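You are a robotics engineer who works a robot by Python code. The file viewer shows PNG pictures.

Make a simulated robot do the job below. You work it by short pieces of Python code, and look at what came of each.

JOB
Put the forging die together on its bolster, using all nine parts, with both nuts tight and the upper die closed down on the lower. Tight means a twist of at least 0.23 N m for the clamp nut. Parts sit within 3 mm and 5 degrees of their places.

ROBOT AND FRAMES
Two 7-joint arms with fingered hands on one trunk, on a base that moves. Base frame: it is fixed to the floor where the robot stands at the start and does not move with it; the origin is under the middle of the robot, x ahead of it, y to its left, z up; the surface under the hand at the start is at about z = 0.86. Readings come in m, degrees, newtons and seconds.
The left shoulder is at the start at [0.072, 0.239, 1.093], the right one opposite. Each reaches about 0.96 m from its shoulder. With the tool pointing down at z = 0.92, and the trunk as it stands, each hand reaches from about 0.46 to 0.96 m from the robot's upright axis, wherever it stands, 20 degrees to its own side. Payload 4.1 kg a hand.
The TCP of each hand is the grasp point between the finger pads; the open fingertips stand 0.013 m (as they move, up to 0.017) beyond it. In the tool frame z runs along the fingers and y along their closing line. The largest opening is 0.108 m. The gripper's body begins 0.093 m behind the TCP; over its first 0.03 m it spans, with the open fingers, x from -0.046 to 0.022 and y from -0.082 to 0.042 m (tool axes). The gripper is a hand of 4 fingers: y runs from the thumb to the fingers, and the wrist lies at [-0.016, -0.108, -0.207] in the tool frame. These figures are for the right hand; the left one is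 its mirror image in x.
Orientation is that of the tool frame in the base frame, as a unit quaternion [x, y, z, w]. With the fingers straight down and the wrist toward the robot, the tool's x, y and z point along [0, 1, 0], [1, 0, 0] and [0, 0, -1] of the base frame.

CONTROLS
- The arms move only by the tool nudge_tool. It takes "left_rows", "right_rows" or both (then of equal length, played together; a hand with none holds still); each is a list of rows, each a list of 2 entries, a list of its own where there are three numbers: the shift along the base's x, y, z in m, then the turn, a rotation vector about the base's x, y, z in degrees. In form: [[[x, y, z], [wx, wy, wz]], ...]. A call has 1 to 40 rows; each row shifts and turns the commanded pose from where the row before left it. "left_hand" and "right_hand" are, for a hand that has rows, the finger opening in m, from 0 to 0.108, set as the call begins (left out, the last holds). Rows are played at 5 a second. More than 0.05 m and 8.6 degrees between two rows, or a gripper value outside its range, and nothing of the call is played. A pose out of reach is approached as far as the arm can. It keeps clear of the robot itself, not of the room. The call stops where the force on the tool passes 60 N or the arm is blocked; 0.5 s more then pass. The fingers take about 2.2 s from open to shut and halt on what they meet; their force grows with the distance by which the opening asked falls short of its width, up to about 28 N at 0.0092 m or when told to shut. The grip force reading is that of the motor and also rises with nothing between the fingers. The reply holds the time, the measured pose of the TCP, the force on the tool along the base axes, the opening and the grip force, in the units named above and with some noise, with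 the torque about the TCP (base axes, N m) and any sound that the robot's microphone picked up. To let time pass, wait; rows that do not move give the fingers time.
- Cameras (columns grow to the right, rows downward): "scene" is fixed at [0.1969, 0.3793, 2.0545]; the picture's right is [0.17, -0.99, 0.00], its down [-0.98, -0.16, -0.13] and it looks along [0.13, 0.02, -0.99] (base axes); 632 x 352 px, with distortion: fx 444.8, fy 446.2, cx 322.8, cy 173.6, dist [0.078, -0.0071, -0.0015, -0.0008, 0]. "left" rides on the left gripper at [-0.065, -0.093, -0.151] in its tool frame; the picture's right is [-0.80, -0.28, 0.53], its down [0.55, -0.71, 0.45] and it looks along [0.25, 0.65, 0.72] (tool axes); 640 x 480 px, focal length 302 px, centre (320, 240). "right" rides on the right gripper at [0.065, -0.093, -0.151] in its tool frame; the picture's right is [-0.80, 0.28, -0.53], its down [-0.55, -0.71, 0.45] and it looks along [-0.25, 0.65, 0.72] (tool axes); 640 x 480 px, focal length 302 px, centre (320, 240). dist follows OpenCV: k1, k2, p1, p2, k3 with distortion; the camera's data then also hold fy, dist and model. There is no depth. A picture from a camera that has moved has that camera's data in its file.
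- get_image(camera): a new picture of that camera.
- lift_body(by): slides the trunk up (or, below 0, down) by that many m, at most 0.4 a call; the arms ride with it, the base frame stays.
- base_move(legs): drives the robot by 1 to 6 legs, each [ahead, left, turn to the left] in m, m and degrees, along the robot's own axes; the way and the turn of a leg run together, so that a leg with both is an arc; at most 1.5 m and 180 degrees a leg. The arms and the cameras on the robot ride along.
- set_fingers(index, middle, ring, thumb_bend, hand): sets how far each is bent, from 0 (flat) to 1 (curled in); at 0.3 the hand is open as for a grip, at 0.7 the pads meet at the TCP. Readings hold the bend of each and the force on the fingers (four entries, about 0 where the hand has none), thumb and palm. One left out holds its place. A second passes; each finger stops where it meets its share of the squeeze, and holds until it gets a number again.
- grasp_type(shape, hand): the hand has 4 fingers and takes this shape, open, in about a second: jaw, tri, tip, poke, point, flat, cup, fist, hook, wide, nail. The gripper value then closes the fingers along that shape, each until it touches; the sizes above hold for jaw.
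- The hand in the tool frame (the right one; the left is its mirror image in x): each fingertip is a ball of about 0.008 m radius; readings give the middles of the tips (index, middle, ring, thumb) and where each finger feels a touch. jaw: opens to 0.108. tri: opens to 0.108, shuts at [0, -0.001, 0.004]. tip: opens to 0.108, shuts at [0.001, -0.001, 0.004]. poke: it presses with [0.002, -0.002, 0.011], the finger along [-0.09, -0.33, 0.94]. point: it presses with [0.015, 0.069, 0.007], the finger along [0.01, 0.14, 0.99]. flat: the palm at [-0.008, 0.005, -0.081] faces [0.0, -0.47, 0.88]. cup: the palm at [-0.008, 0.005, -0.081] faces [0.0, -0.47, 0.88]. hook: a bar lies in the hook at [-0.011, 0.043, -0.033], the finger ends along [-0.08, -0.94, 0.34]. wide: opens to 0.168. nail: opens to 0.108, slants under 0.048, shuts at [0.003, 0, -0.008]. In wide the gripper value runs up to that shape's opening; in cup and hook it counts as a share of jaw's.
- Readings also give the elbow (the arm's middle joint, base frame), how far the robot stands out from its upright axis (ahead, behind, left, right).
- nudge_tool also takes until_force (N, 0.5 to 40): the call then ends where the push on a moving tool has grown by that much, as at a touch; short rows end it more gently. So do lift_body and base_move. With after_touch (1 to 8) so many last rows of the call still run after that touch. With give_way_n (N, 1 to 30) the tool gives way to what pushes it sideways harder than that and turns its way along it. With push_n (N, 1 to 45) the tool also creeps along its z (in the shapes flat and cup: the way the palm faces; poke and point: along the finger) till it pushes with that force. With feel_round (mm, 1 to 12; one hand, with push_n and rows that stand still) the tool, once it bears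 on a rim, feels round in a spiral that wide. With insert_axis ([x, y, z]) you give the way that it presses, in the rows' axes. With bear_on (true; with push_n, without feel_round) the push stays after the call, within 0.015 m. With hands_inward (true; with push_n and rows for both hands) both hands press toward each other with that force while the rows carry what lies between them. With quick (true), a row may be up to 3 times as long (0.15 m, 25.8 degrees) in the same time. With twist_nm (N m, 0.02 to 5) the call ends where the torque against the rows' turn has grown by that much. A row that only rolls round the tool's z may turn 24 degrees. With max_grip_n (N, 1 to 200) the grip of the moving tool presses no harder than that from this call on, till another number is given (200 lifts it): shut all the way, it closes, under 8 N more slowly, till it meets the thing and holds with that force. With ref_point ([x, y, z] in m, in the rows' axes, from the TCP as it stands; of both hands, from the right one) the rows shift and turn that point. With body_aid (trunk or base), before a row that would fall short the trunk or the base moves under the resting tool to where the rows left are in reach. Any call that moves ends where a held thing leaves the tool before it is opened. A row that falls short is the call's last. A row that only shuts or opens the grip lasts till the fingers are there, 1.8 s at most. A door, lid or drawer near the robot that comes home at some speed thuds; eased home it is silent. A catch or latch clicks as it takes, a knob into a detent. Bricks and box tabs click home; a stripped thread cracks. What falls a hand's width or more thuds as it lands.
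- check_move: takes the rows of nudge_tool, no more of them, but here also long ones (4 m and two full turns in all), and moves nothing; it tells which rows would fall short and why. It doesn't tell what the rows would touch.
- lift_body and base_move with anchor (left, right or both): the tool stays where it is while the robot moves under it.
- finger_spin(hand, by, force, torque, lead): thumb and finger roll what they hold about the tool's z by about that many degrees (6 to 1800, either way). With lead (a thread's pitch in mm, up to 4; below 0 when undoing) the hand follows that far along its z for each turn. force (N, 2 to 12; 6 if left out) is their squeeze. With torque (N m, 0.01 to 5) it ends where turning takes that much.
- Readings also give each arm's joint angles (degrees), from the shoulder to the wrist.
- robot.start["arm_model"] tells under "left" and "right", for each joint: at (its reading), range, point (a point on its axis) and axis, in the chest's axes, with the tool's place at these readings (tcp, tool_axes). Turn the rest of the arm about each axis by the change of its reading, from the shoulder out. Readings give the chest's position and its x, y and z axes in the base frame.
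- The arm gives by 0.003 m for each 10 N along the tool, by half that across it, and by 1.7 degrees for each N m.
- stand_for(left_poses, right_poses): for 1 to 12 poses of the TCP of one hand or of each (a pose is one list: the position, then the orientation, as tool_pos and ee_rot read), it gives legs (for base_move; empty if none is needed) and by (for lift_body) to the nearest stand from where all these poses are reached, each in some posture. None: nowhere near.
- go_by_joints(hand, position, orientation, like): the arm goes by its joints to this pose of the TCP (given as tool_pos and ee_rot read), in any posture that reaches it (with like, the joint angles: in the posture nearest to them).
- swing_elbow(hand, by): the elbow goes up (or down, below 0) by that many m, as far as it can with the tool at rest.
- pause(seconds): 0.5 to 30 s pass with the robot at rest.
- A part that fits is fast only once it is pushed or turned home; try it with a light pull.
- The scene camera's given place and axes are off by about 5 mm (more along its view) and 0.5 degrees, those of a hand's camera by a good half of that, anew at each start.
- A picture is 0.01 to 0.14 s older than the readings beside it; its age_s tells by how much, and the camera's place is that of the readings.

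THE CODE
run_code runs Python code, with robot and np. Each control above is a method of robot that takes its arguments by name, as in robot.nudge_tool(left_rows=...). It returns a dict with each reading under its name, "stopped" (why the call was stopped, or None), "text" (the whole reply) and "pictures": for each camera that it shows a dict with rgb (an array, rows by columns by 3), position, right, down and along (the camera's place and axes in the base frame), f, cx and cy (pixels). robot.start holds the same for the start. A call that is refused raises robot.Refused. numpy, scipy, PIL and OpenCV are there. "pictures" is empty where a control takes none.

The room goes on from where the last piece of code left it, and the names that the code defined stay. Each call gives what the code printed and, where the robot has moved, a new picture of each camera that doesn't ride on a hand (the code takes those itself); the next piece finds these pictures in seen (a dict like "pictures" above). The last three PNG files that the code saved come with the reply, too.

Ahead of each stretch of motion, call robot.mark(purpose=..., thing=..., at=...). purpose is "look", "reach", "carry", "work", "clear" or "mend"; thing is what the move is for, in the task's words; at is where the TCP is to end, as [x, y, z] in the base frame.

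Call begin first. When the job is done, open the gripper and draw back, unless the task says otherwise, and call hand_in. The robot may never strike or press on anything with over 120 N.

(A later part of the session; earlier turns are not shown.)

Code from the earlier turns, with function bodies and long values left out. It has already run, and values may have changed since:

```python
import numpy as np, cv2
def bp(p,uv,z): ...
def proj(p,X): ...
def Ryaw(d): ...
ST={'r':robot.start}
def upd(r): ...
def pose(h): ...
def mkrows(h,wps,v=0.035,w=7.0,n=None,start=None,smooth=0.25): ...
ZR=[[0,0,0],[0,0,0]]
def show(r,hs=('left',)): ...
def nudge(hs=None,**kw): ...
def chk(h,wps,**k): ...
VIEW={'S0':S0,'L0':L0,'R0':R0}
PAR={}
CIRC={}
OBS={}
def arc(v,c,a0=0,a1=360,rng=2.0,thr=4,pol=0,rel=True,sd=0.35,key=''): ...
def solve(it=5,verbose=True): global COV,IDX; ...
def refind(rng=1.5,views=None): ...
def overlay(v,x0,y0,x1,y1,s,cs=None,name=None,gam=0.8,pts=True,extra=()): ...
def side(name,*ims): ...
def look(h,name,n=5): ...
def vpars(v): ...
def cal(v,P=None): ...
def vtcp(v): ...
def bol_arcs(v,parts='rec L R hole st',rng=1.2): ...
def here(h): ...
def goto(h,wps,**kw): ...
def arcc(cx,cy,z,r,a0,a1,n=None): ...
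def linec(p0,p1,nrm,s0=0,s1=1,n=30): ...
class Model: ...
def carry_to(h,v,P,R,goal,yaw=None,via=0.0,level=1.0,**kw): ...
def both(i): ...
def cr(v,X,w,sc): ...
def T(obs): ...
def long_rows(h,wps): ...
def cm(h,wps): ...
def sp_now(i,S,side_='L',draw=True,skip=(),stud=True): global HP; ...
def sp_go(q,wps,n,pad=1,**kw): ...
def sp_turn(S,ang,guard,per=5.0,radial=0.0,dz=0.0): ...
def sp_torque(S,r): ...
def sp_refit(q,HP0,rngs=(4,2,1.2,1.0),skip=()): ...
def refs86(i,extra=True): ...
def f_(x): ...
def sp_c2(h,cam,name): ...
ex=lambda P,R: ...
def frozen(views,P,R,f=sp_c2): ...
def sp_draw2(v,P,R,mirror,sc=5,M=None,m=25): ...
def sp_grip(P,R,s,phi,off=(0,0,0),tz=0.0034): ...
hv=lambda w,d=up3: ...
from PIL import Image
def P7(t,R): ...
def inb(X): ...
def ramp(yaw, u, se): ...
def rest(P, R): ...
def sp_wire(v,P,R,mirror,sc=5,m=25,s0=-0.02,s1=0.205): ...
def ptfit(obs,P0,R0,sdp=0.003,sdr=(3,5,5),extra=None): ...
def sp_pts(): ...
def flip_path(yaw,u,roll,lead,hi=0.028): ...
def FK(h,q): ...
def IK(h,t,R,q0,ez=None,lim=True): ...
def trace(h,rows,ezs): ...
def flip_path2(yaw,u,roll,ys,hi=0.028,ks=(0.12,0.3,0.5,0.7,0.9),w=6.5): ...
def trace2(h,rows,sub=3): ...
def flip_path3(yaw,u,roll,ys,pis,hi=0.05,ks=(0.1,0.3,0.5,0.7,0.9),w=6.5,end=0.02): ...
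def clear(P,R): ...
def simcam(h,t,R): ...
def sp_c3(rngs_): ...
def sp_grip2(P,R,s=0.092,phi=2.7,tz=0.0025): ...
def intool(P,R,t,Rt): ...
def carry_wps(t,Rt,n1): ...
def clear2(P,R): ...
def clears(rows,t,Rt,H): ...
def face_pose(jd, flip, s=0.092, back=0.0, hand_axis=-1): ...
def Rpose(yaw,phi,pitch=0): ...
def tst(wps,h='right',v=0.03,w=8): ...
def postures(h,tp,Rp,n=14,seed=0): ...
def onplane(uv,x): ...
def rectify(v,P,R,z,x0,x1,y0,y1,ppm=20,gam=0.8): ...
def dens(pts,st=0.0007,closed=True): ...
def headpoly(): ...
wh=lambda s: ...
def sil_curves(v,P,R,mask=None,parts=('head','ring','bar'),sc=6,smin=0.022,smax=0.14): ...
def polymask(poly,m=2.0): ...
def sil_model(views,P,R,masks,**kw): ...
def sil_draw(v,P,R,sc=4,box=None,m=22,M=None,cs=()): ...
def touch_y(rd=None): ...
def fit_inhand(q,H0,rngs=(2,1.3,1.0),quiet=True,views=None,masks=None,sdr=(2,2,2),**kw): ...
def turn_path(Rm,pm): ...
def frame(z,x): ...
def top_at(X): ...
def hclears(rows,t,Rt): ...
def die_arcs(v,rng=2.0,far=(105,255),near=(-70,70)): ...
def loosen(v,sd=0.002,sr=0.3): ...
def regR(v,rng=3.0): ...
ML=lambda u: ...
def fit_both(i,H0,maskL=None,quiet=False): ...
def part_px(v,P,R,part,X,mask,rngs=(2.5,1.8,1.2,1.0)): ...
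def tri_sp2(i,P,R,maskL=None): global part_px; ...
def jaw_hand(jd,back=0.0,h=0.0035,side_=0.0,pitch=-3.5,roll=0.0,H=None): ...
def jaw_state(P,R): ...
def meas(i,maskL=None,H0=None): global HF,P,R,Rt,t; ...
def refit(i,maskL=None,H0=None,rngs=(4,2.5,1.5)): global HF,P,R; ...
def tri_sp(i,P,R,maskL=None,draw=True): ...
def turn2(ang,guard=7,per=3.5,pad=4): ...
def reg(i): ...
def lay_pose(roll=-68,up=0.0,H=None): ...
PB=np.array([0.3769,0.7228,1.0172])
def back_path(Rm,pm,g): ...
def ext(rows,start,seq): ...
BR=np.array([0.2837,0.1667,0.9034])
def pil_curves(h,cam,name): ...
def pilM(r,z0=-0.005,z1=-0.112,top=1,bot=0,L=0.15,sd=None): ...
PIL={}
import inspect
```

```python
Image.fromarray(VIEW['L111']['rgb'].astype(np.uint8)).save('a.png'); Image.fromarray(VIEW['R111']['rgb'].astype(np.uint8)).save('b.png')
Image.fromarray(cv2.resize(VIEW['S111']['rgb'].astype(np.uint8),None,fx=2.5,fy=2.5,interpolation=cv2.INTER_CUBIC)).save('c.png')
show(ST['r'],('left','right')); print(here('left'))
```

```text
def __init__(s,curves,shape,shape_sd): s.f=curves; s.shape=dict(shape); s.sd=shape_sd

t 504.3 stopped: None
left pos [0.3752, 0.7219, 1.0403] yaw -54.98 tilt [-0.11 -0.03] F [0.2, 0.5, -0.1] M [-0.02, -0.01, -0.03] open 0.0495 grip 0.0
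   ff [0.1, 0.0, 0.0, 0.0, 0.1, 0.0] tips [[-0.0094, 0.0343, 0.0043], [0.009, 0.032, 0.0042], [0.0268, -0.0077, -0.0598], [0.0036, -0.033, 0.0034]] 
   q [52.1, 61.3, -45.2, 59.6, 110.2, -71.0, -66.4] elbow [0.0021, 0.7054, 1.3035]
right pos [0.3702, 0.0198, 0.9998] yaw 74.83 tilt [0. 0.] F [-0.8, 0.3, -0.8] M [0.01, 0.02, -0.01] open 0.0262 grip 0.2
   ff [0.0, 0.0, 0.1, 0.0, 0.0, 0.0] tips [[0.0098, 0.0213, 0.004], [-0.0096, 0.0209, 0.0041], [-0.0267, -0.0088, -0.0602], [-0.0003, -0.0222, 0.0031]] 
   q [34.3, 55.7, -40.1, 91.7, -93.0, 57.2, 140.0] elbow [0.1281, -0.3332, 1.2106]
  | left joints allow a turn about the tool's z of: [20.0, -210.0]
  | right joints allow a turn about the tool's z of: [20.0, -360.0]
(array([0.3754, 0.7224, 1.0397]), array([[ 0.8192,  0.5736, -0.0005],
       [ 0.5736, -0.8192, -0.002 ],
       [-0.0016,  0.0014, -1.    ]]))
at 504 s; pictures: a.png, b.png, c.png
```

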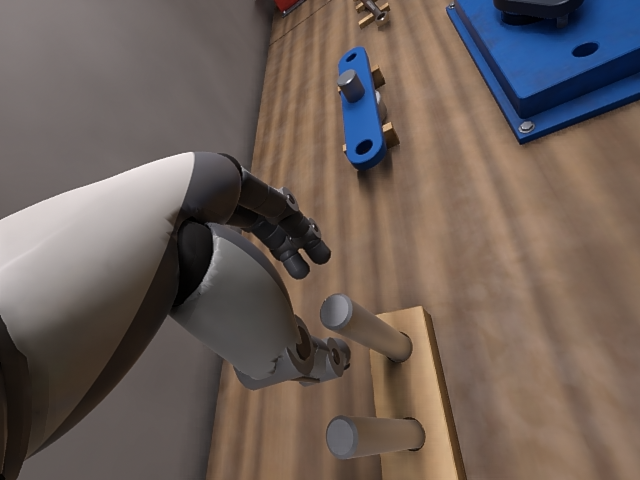

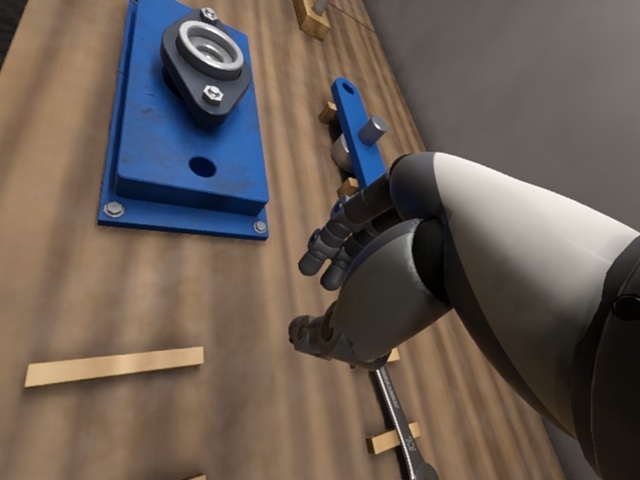

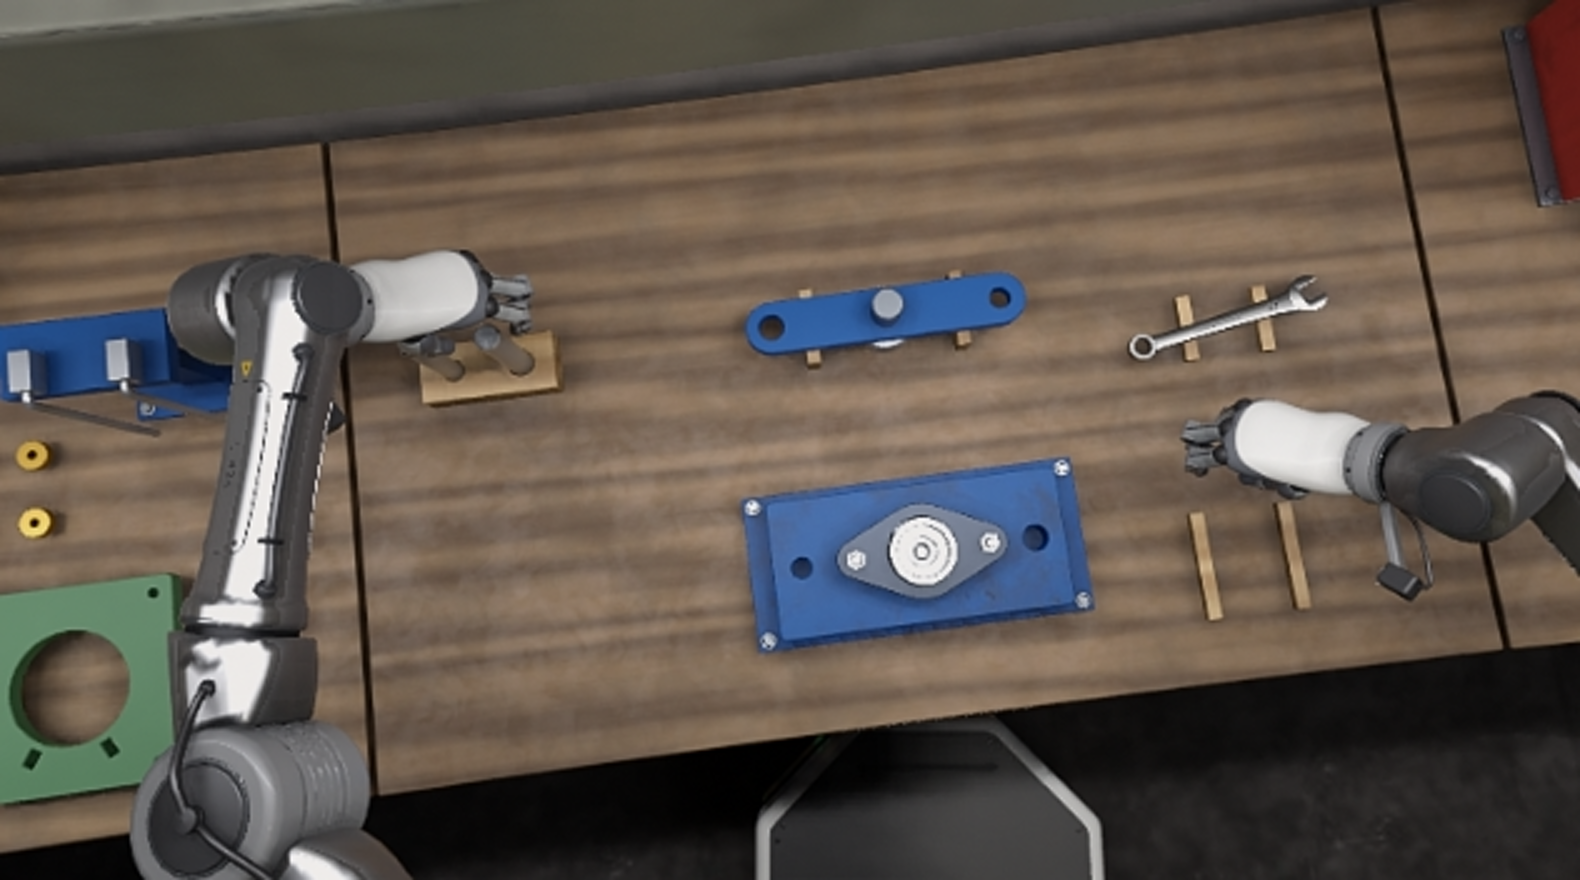

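```python
robot.mark(purpose='reach',thing='big guide pillar',at=[0.376,0.721,0.997])
r=goto('left',[(np.array([0.3758,0.7212,0.997]),Ryaw(-55))],v=0.014,open=0.044,pad=1)
look('left','L112')
P,R,M=PIL['B']; M.fit(['L111','L112'],P,R,sd_p=(0.002,)*3,sd_r=(1.5,1.5,0.01))
t,Rt=vtcp('L112'); print('pillar top in tool',(Rt.T@(M.P-t)*1000).round(1))
side('a.png',M.draw('L112',220,200,480,460,3.5))
```

```text
t 505.6 stopped: None
left pos [0.3753, 0.7213, 0.9974] yaw -54.98 tilt [-0.29  0.15] F [-0.2, -0.1, -0.2] M [0.0, 0.01, 0.02] open 0.043 grip 0.0
   ff [0.0, 0.1, 0.1, 0.0, 0.0, 0.0] tips [[-0.0097, 0.0297, 0.0038], [0.0092, 0.03, 0.0039], [0.0268, -0.0077, -0.0598], [0.0019, -0.0303, 0.0029]] 
   q [50.5, 57.6, -45.0, 54.9, 108.6, -69.5, -70.2] elbow [0.0124, 0.6901, 1.2818]
  | left joints allow a turn about the tool's z of: [10.0, -200.0]
   miss mm [-0.2 -0.  -0. ]
L112 tcp [0.3759 0.7211 0.9964] vs reading (mm) [ 0.6 -0.2 -1. ] deg [ 0.13 -0.14 -0.13] sd 0.0
P [0.3777 0.7215 1.0179] tilt [ 0.85 -0.38] yaw 0.00 sd mm [0.21 0.09 0.29] deg [0.09 0.22 0.01] [('s0', 39, 0.36), ('s1', 40, 0.22), ('far', 39, 0.23), ('face', 29, 0.25), ('s0', 40, 0.3), ('s1', 34, 0.28), ('far', 19, 0.46), ('face', 17, 0.28)]
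pillar top in tool [  1.9   0.9 -20.9]
at 506 s; pictures: scene, a.png
```

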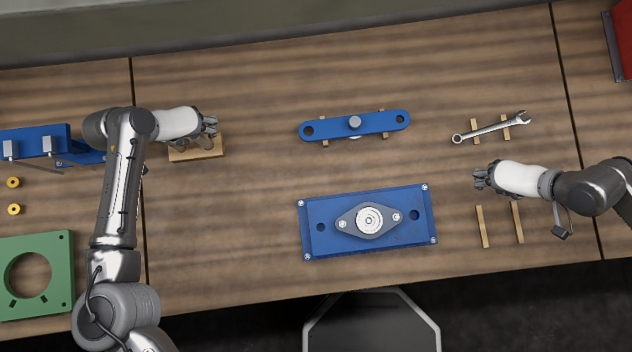

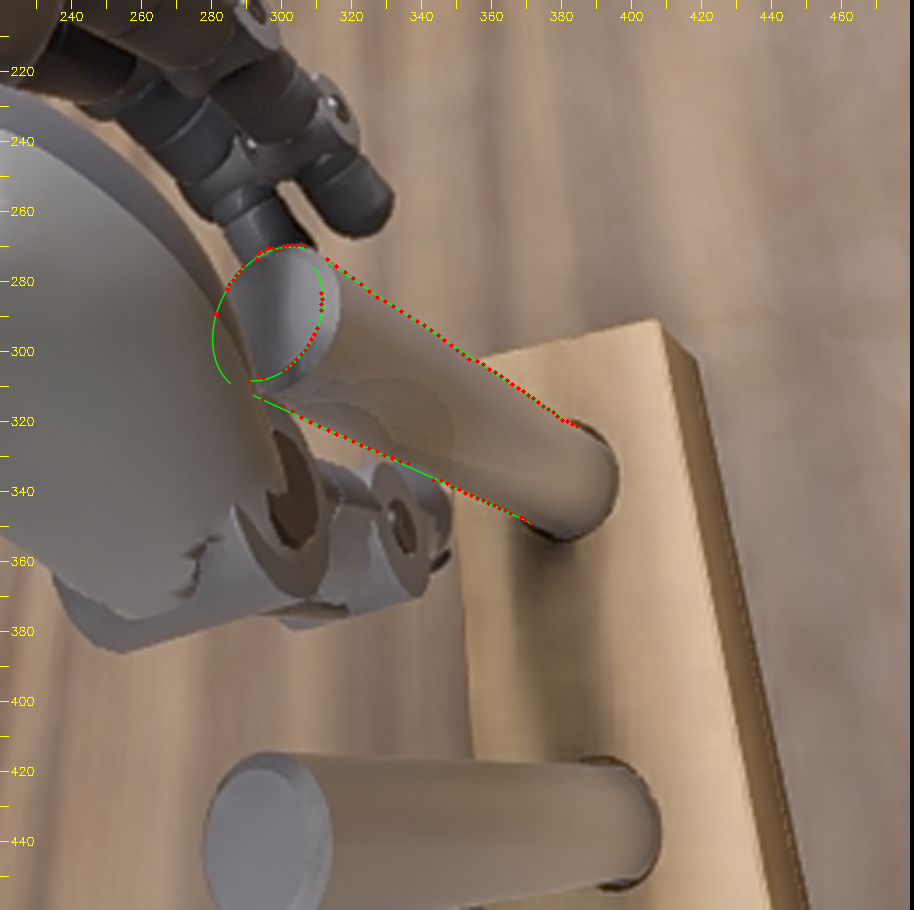

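```python
r=nudge(left_rows=[ZR]*5,left_hand=0.0,max_grip_n=25)
look('left','L113')
M.fit(['L113'],M.P,M.R,sd_p=(0.002,0.002,0.0003),sd_r=(1.5,1.5,0.01))
t,Rt=vtcp('L113'); print('pillar top in tool',(Rt.T@(M.P-t)*1000).round(1))
side('a.png',M.draw('L113',220,200,480,460,3.5))
```

```text
t 508.1 stopped: None
left pos [0.3754, 0.721, 0.9972] yaw -55.09 tilt [-0.18  0.18] F [-0.3, -1.1, -0.4] M [-0.03, -0.03, -0.03] open 0.0167 grip 18.1
   ff [8.3, 8.5, 0.0, 0.0, 14.7, 0.0] tips [[-0.0093, 0.0129, 0.0034], [0.0104, 0.0157, 0.0041], [0.0264, -0.0058, -0.0706], [0.0007, -0.0187, 0.0036]] 
   q [50.5, 57.5, -45.0, 54.9, 108.6, -69.6, -70.2] elbow [0.0115, 0.6933, 1.28]
  | left_touch: [[-0.0061, 0.0092, 0.0039], [0.0081, 0.0107, 0.004], -, [0.0007, -0.013, 0.0028]]
  | left joints allow a turn about the tool's z of: [10.0, -200.0]
L113 tcp [0.376  0.7208 0.9964] vs reading (mm) [ 0.6 -0.2 -0.8] deg [ 0.07 -0.03 -0.06] sd 0.0
P [0.3782 0.7217 1.018 ] tilt [ 0.98 -0.28] yaw 0.00 sd mm [0.22 0.12 0.26] deg [0.12 0.28 0.01] [('s0', 40, 0.4), ('s1', 23, 0.41), ('far', 16, 0.24), ('face', 19, 0.22)]
pillar top in tool [  2.5   0.7 -21.1]
at 508 s; pictures: scene, a.png
```

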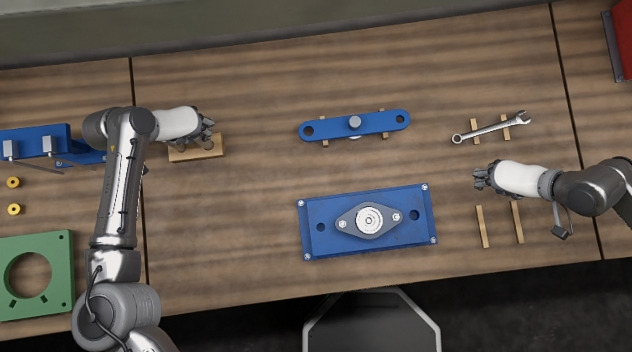

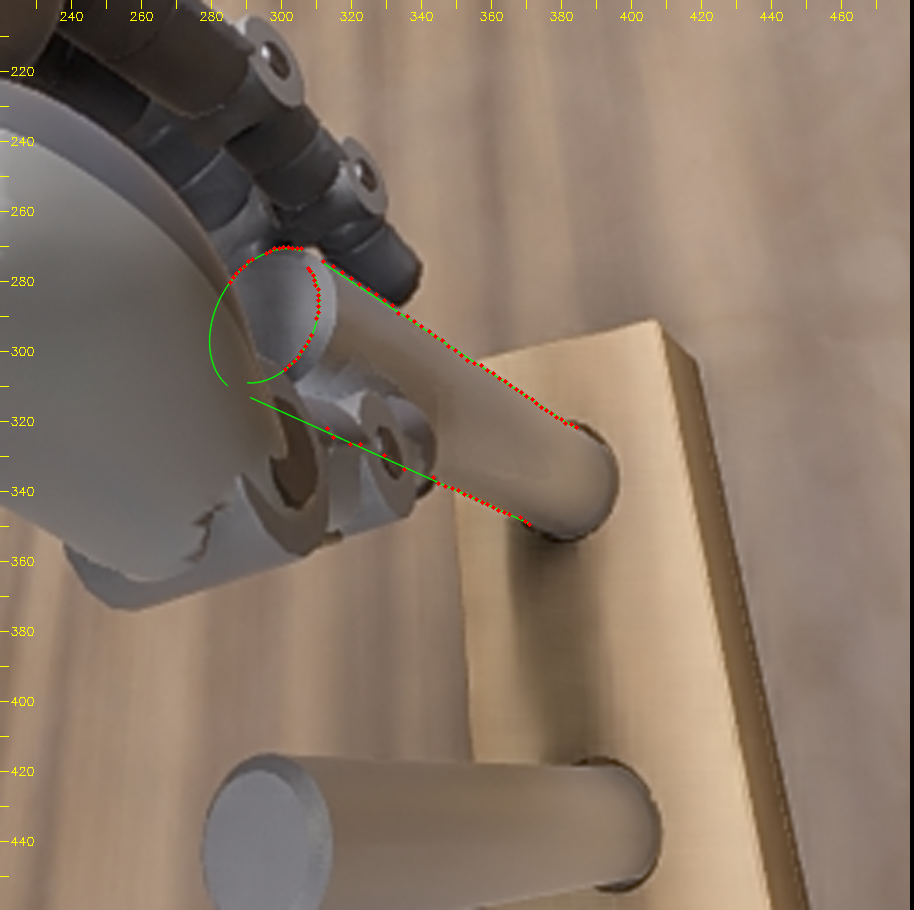

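```python
robot.mark(purpose='carry',thing='big guide pillar',at=[0.282,0.166,1.06])
rows=[[[0,0,z],[0,0,0]] for z in (0.002,0.004,0.006,0.008,0.010,0.012,0.012,0.010,0.006)]+[ZR]*2
r=nudge(left_rows=rows)
look('left','L114')
t,Rt=vtcp('L114')
side('a.png',overlay('L114',220,200,480,460,3.5,[],gam=0.7,pts=False))
```

```text
t 511.5 stopped: None
left pos [0.3775, 0.7203, 1.067] yaw -54.98 tilt [-0.29  0.15] F [-0.9, -0.2, -5.8] M [-0.01, 0.03, 0.0] open 0.0156 grip 25.1
   ff [10.8, 12.3, 0.0, 0.0, 20.3, 0.1] tips [[-0.0092, 0.0112, 0.0035], [0.0104, 0.0157, 0.0041], [0.027, -0.0043, -0.0714], [-0.0007, -0.0174, 0.0026]] 
   q [53.4, 63.0, -44.9, 62.2, 109.9, -72.3, -63.6] elbow [-0.0008, 0.7111, 1.3161]
  | left_touch: [[-0.0058, 0.0078, 0.0036], [0.0087, 0.0114, 0.0041], -, [0.0009, -0.0115, 0.0034]]
  | left joints allow a turn about the tool's z of: [20.0, -210.0]
L114 tcp [0.3786 0.7217 1.066 ] vs reading (mm) [ 1.1  1.4 -1. ] deg [ 0.12 -0.06 -0.11] sd 0.0
at 512 s; pictures: scene, a.png
```

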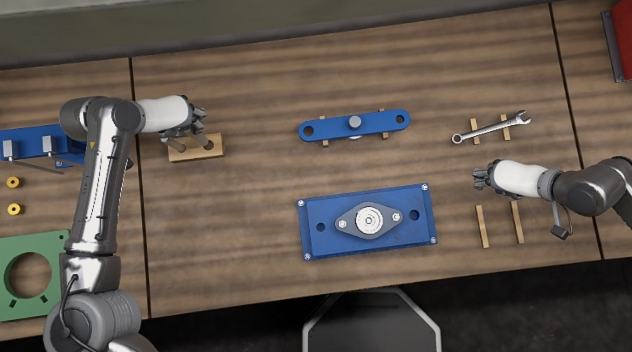

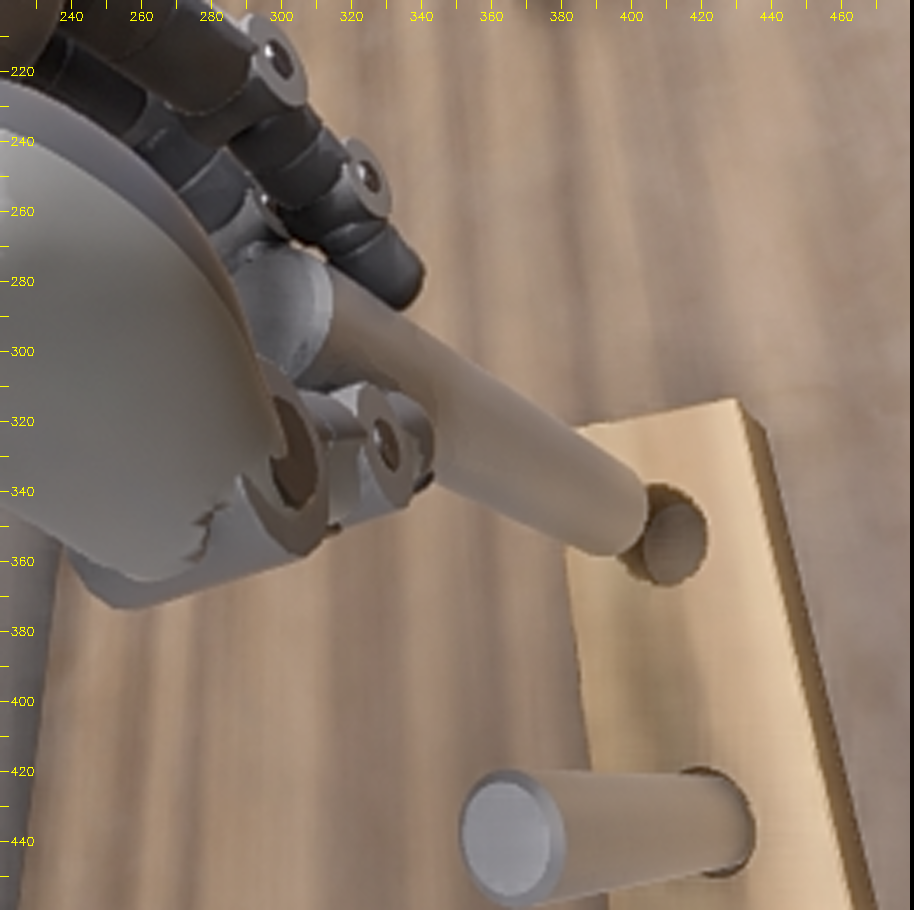

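```python
MB=pilM(0.01225,z0=-0.035,z1=-0.14,top=1,bot=1,L=0.15,sd={'L':0.01})
t,Rt=vtcp('L114'); P0=t+Rt@np.array([0.003,0.0005,-0.0205])
MB.fit(['L114'],P0,np.eye(3),sd_p=(0.002,0.002,0.001),sd_r=(2,2,0.01),fit_shape=True,rngs=(5,3,1.5,1))
print('top in tool',(Rt.T@(MB.P-t)*1000).round(1),'bottom',MB.P-MB.R[:,2]*MB.shape['L'])
side('a.png',MB.draw('L114',260,240,440,400,5))
cm('left',[(np.array([0.36,0.62,1.105]),Ryaw(-55)),(np.array([0.30,0.22,1.105]),Ryaw(-55)),(np.array([0.282,0.166,1.06]),Ryaw(-55)),(np.array([0.282,0.166,0.99]),Ryaw(-55))])
```

```text
P [0.3772 0.7218 1.0888] tilt [-1.11 -0.36] yaw -0.00 sd mm [0.4  0.21 0.52] deg [0.12 0.27 0.01] [('s0', 30, 0.52), ('s1', 33, 0.33), ('far', 12, 0.41), ('face', 21, 0.41), ('bot', 32, 0.23)]
{'r': 12.25, 'ch': 1.5, 'z0': -35.0, 'z1': -140.0, 'top': 1000, 'bot': 1000, 'L': np.float64(155.42)}
top in tool [ -0.1  -1.3 -22.3] bottom [0.3802 0.7228 0.9335]
left every row is in reach
left fingertips at the last pose, as now bent (base frame): [[0.279, 0.152, 0.986], [0.297, 0.16, 0.986], [0.3, 0.186, 1.061], [0.27, 0.182, 0.988]]
at 512 s; pictures: scene, a.png
```

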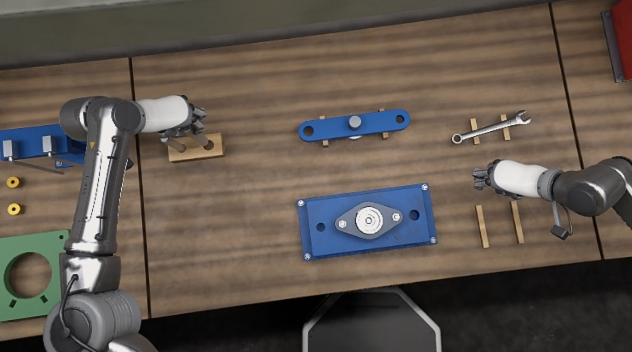

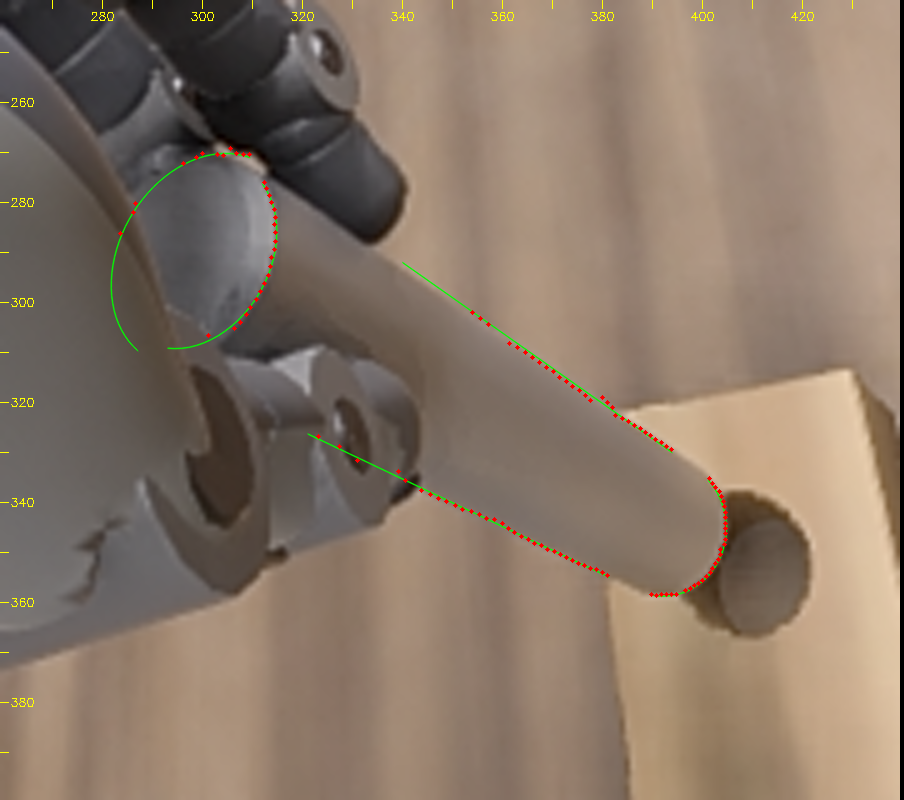

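```python
robot.mark(purpose='carry',thing='big guide pillar',at=[0.282,0.166,1.052])
r=goto('left',[(np.array([0.366,0.60,1.108]),Ryaw(-55)),(np.array([0.305,0.215,1.108]),Ryaw(-55)),(np.array([0.2822,0.1658,1.085]),Ryaw(-55)),(np.array([0.2820,0.1657,1.052]),Ryaw(-55))],v=0.028,pad=3)
both(115)
side('a.png',cr('L115',BR+[0,0,0.03],110,4),cr('R115',BR+[0,0,0.04],110,4))
```

```text
t 518.8 stopped: None
left pos [0.28, 0.164, 1.0515] yaw -55.09 tilt [ 0.14 -0.07] F [0.4, -0.2, -6.6] M [-0.04, -0.01, 0.04] open 0.0156 grip 25.2
   ff [11.1, 15.6, 0.0, 0.0, 19.3, 0.1] tips [[-0.0099, 0.0101, 0.0033], [0.0087, 0.0157, 0.0026], [0.027, -0.0043, -0.0714], [-0.0007, -0.0174, 0.0026]] 
   q [54.8, 34.9, -68.4, 122.5, 45.5, -64.4, 30.8] elbow [0.092, 0.5766, 1.2127]
  | left_touch: [[-0.0068, 0.0074, 0.0036], [0.0074, 0.0109, 0.0024], -, [0.0017, -0.0138, 0.0018]]
  | left joints allow a turn about the tool's z of: [210.0, -70.0]
   miss mm [-1.7 -1.2 -0.3]
L115 tcp [0.2807 0.1652 1.0519] vs reading (mm) [0.7 1.2 0.4] deg [-0.02 -0.07  0.01] sd 0.0
R115 tcp [0.3723 0.0197 0.9999] vs reading (mm) [2.  1.7 0.9] deg [ 0.16  0.11 -0.05] sd 0.0
at 519 s; pictures: scene, a.png
```

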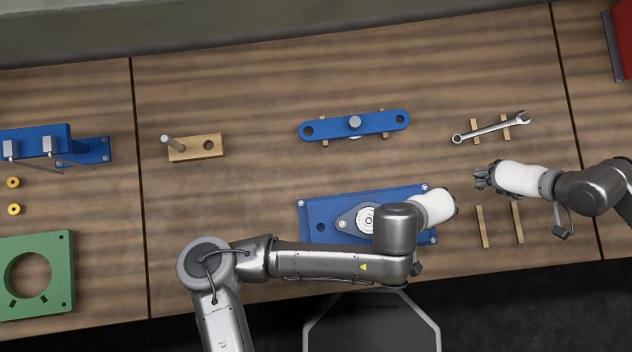

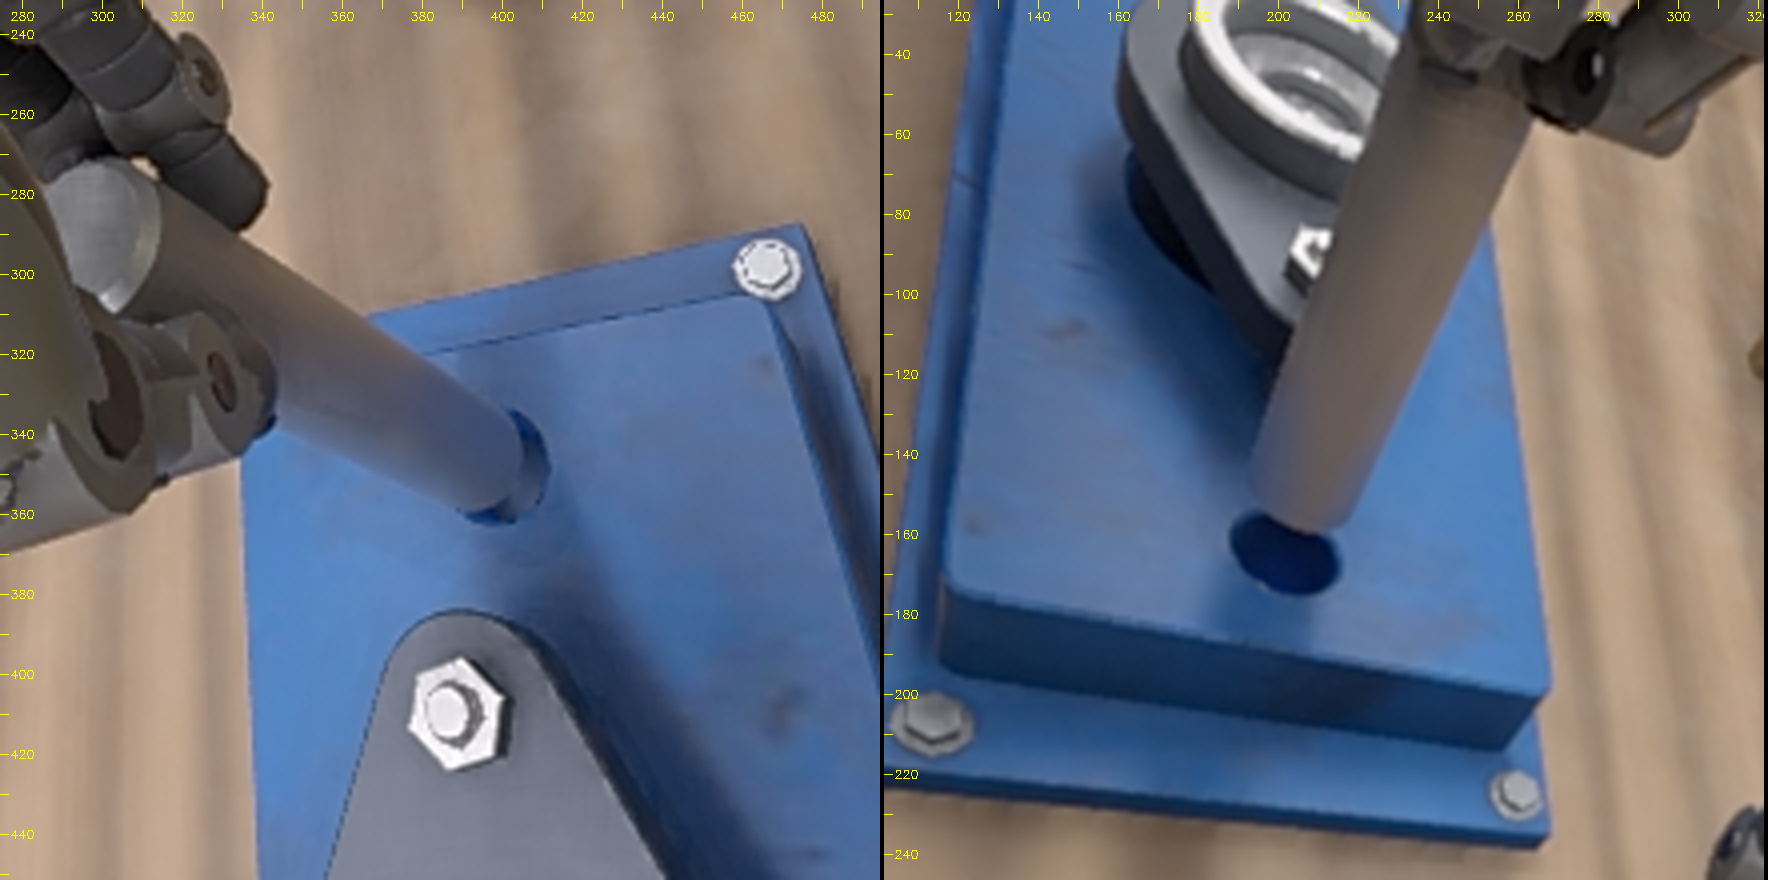

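```python
print([k for k in OBS if 'R111' in str(k)])
side('a.png',overlay('L115',340,290,480,440,6,['bo.pR','st.R'],gam=0.7),overlay('R115',140,20,280,190,6,['bo.pR','st.R','d3.far'],gam=0.7))
```

```text
[('R111', 'bo.pRi', ''), ('R111', 'bo.pR', ''), ('R111', 'd3.far', ''), ('R111', 'd3.near', ''), ('R111', 'up.hL', ''), ('R111', 'up.knob', '')]
at 519 s; pictures: a.png
```

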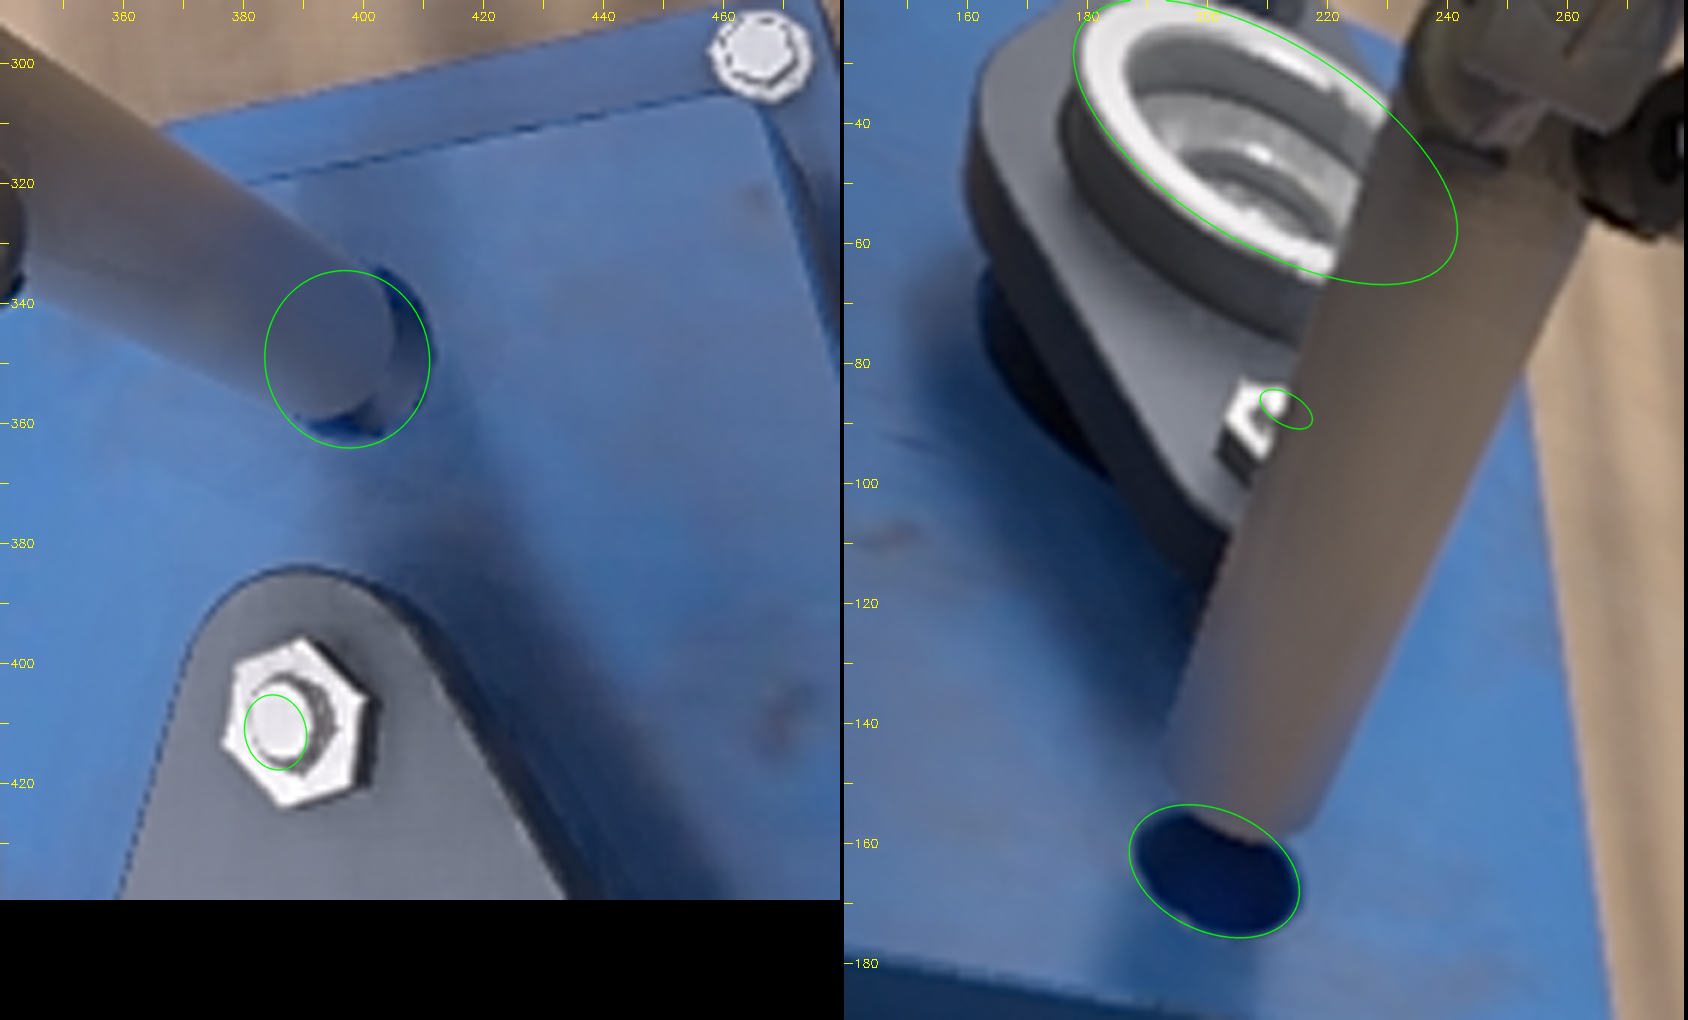

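```python
def copyv(a,b):
    vpars(b)
    for k in ('t0','t1','t2','r0','r1','r2'): PAR[f'{b}.{k}']=PAR[f'{a}.{k}']
loosen('L115',0.0015,0.15); vpars('R115'); copyv('R111','R115')
arc('L115','st.R',100,260,2.5,pol=-1); arc('L115','st.R',-60,60,2.5,pol=-1,key='n'); arc('L115','bo.pR',-80,80,2.5,pol=1)
arc('R115','bo.pR',-50,50,1.5,pol=1); arc('R115','bo.pRi',85,125,1.5,pol=1); arc('R115','bo.pRi',235,275,1.5,pol=1,key='b'); arc('R115','d3.near',-70,0,1.5,pol=-1);arc('R115','up.hL',0,360,1.5,pol=1)
solve(3,8); refind(1.2,['L115','R115']); solve(3,8)
MB=pilM(0.01225,z0=-0.04,z1=-0.14,top=1,bot=1,L=0.15,sd={'L':0.005,'r':0.0004})
t,Rt=vtcp('L115'); P0=t+Rt@np.array([0.001,0.000,-0.0205])
MB.fit(['L115','R115'],P0,np.eye(3),sd_p=(0.002,0.002,0.001),sd_r=(2,2,0.01),fit_shape=True,rngs=(3,2,1.5,1),skip=('face',))
foot=MB.P-MB.R[:,2]*MB.shape['L']; BRn=np.array([PAR[n] for n in CIRC['bo.pR']])
print('top in tool',(Rt.T@(MB.P-t)*1000).round(1),'bottom',foot,'bore',BRn,[PAR[n] for n in CIRC['bo.pRi']])
side('a.png',MB.draw('L115',270,260,430,430,5.5,['bo.pR','st.R']),MB.draw('R115',150,20,290,190,5.5,['bo.pR']))
```

```text
L115/st.R:1.94(10) L115/st.R:0.20(8) L115/bo.pR:0.47(30) R115/bo.pR:0.22(17) R115/bo.pRi:0.39(8) R115/bo.pRi:0.97(5) R115/d3.near:0.82(25) R115/up.hL:0.25(32)
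L115/st.R:0.26(10) L115/st.R:0.23(8) L115/bo.pR:0.26(29) R115/bo.pR:0.25(17) R115/bo.pRi:0.35(8) R115/bo.pRi:0.35(2) R115/d3.near:0.67(21) R115/up.hL:0.25(32)
P [0.2826 0.1671 1.0743] tilt [ 0.45 -0.34] yaw 0.00 sd mm [0.14 0.13 0.21] deg [0.08 0.08 0.01] [('s0', 39, 0.28), ('s1', 32, 0.29), ('far', 17, 0.29), ('bot', 25, 0.49), ('s0', 39, 0.18), ('s1', 35, 0.49), ('bot', 30, 0.4)]
{'r': np.float64(12.18), 'ch': 1.5, 'z0': -40.0, 'z1': -140.0, 'top': 1000, 'bot': 1000, 'L': np.float64(151.19)}
top in tool [  2.4   0.3 -21.5] bottom [0.2814 0.168  0.9232] bore [0.2838 0.1668 0.9045 0.0136] [np.float64(0.28376610416339837), np.float64(0.16678772074777126), np.float64(0.9032250955828701), np.float64(0.012827370615992298)]
at 519 s; pictures: a.png
```

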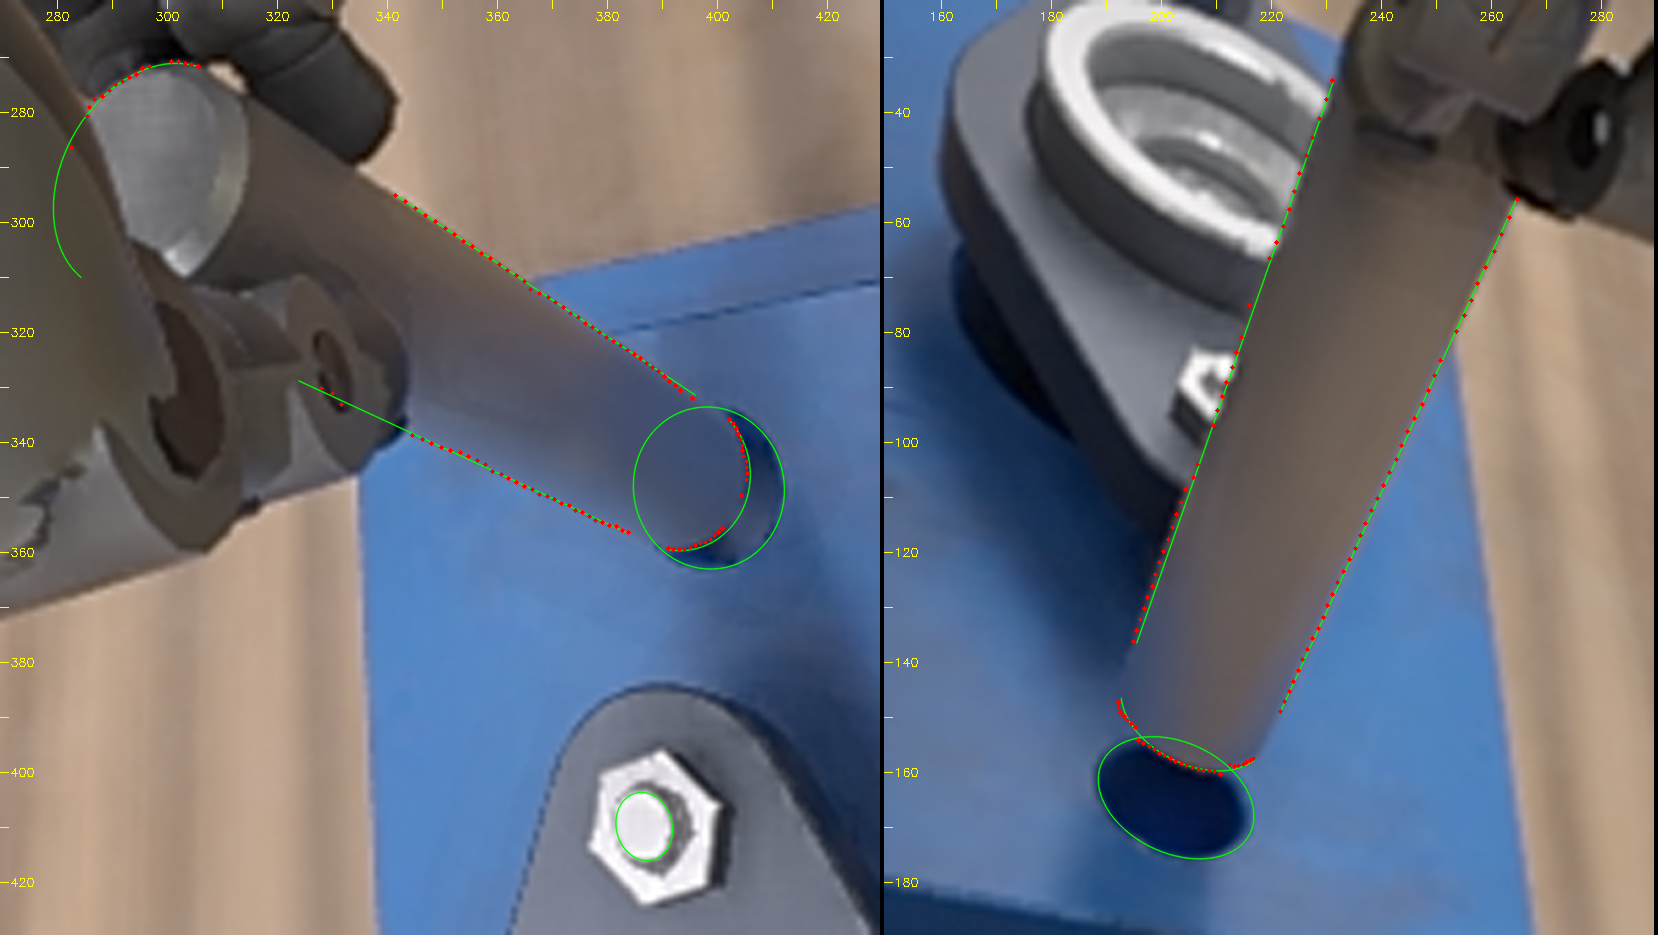

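```python
robot.mark(purpose='carry',thing='big guide pillar',at=[0.2825,0.165,1.036])
r=nudge(left_rows=[[[0.001,-0.0005,-0.004],[0,0,0]],[[0.001,-0.0005,-0.006],[0,0,0]],[[0.0006,-0.0002,-0.0045],[0,0,0]]]+[ZR]*3)
both(116)
loosen('L116',0.0015,0.15); copyv('R115','R116')
for k in ('t0','t1','t2','r0','r1','r2'): PAR[f'L116.{k}']=PAR[f'L115.{k}']
arc('L116','st.R',100,260,2.,pol=-1); arc('L116','st.R',-60,60,2.,pol=-1,key='n')
arc('R116','bo.pR',-50,50,1.2,pol=1); arc('R116','d3.near',-70,0,1.2,pol=-1);arc('R116','up.hL',0,360,1.2,pol=1)
solve(3,5); refind(1.2,['L116']); solve(3,5)
t0,Rt0=vtcp('L115'); t,Rt=vtcp('L116'); P0=MB.P+(t-t0)
MB.fit(['L116','R116'],P0,MB.R,sd_p=(0.002,0.002,0.001),sd_r=(2,2,0.01),rngs=(2,1.5,1),skip=('face',))
foot=MB.P-MB.R[:,2]*MB.shape['L']
print('top in tool',(Rt.T@(MB.P-t)*1000).round(1),'bottom',foot,'bore',BRn)
side('a.png',MB.draw('L116',340,300,430,430,7,['bo.pR','st.R']),MB.draw('R116',170,100,250,190,9,['bo.pR']))
```

```text
t 520.5 stopped: None
left pos [0.284, 0.1643, 1.0363] yaw -55.09 tilt [ 0.14 -0.07] F [1.1, 0.7, -6.0] M [0.0, 0.02, -0.04] open 0.0164 grip 24.8
   ff [8.3, 13.3, 0.0, 0.1, 18.8, 0.0] tips [[-0.0099, 0.0101, 0.0033], [0.0092, 0.0147, 0.0033], [0.027, -0.0043, -0.0714], [-0.0007, -0.0174, 0.0026]] 
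   q [53.7, 34.2, -69.2, 120.9, 44.1, -63.2, 29.9] elbow [0.0932, 0.5736, 1.2079]
  | left_touch: [[-0.006, 0.0064, 0.0025], [0.0096, 0.0114, 0.0026], -, [0.0023, -0.0134, 0.0021]]
  | left joints allow a turn about the tool's z of: [210.0, -120.0]
L116 tcp [0.284  0.1649 1.0356] vs reading (mm) [ 0.   0.6 -0.7] deg [-0.    0.03  0.14] sd 0.0
R116 tcp [0.3724 0.0196 0.9998] vs reading (mm) [2.  1.7 0.9] deg [ 0.16  0.11 -0.06] sd 0.0
L116/st.R:0.34(11) L116/st.R:0.79(7) R116/bo.pR:0.13(17) R116/d3.near:0.65(20) R116/up.hL:0.23(32)
L116/st.R:0.38(11) L116/st.R:0.30(8) R116/bo.pR:0.13(17) R116/d3.near:0.65(20) R116/up.hL:0.23(32)
P [0.2851 0.1667 1.0596] tilt [-0.11 -0.8 ] yaw 0.00 sd mm [0.1  0.08 0.07] deg [0.05 0.06 0.01] [('s0', 34, 0.35), ('s1', 33, 0.3), ('far', 17, 0.29), ('bot', 33, 0.44), ('s0', 40, 0.21), ('s1', 34, 0.55), ('far', 10, 0.53), ('bot', 33, 0.3)]
top in tool [  2.5  -0.2 -22.4] bottom [0.2854 0.1688 0.9084] bore [0.2838 0.1668 0.9045 0.0136]
at 520 s; pictures: scene, a.png
```

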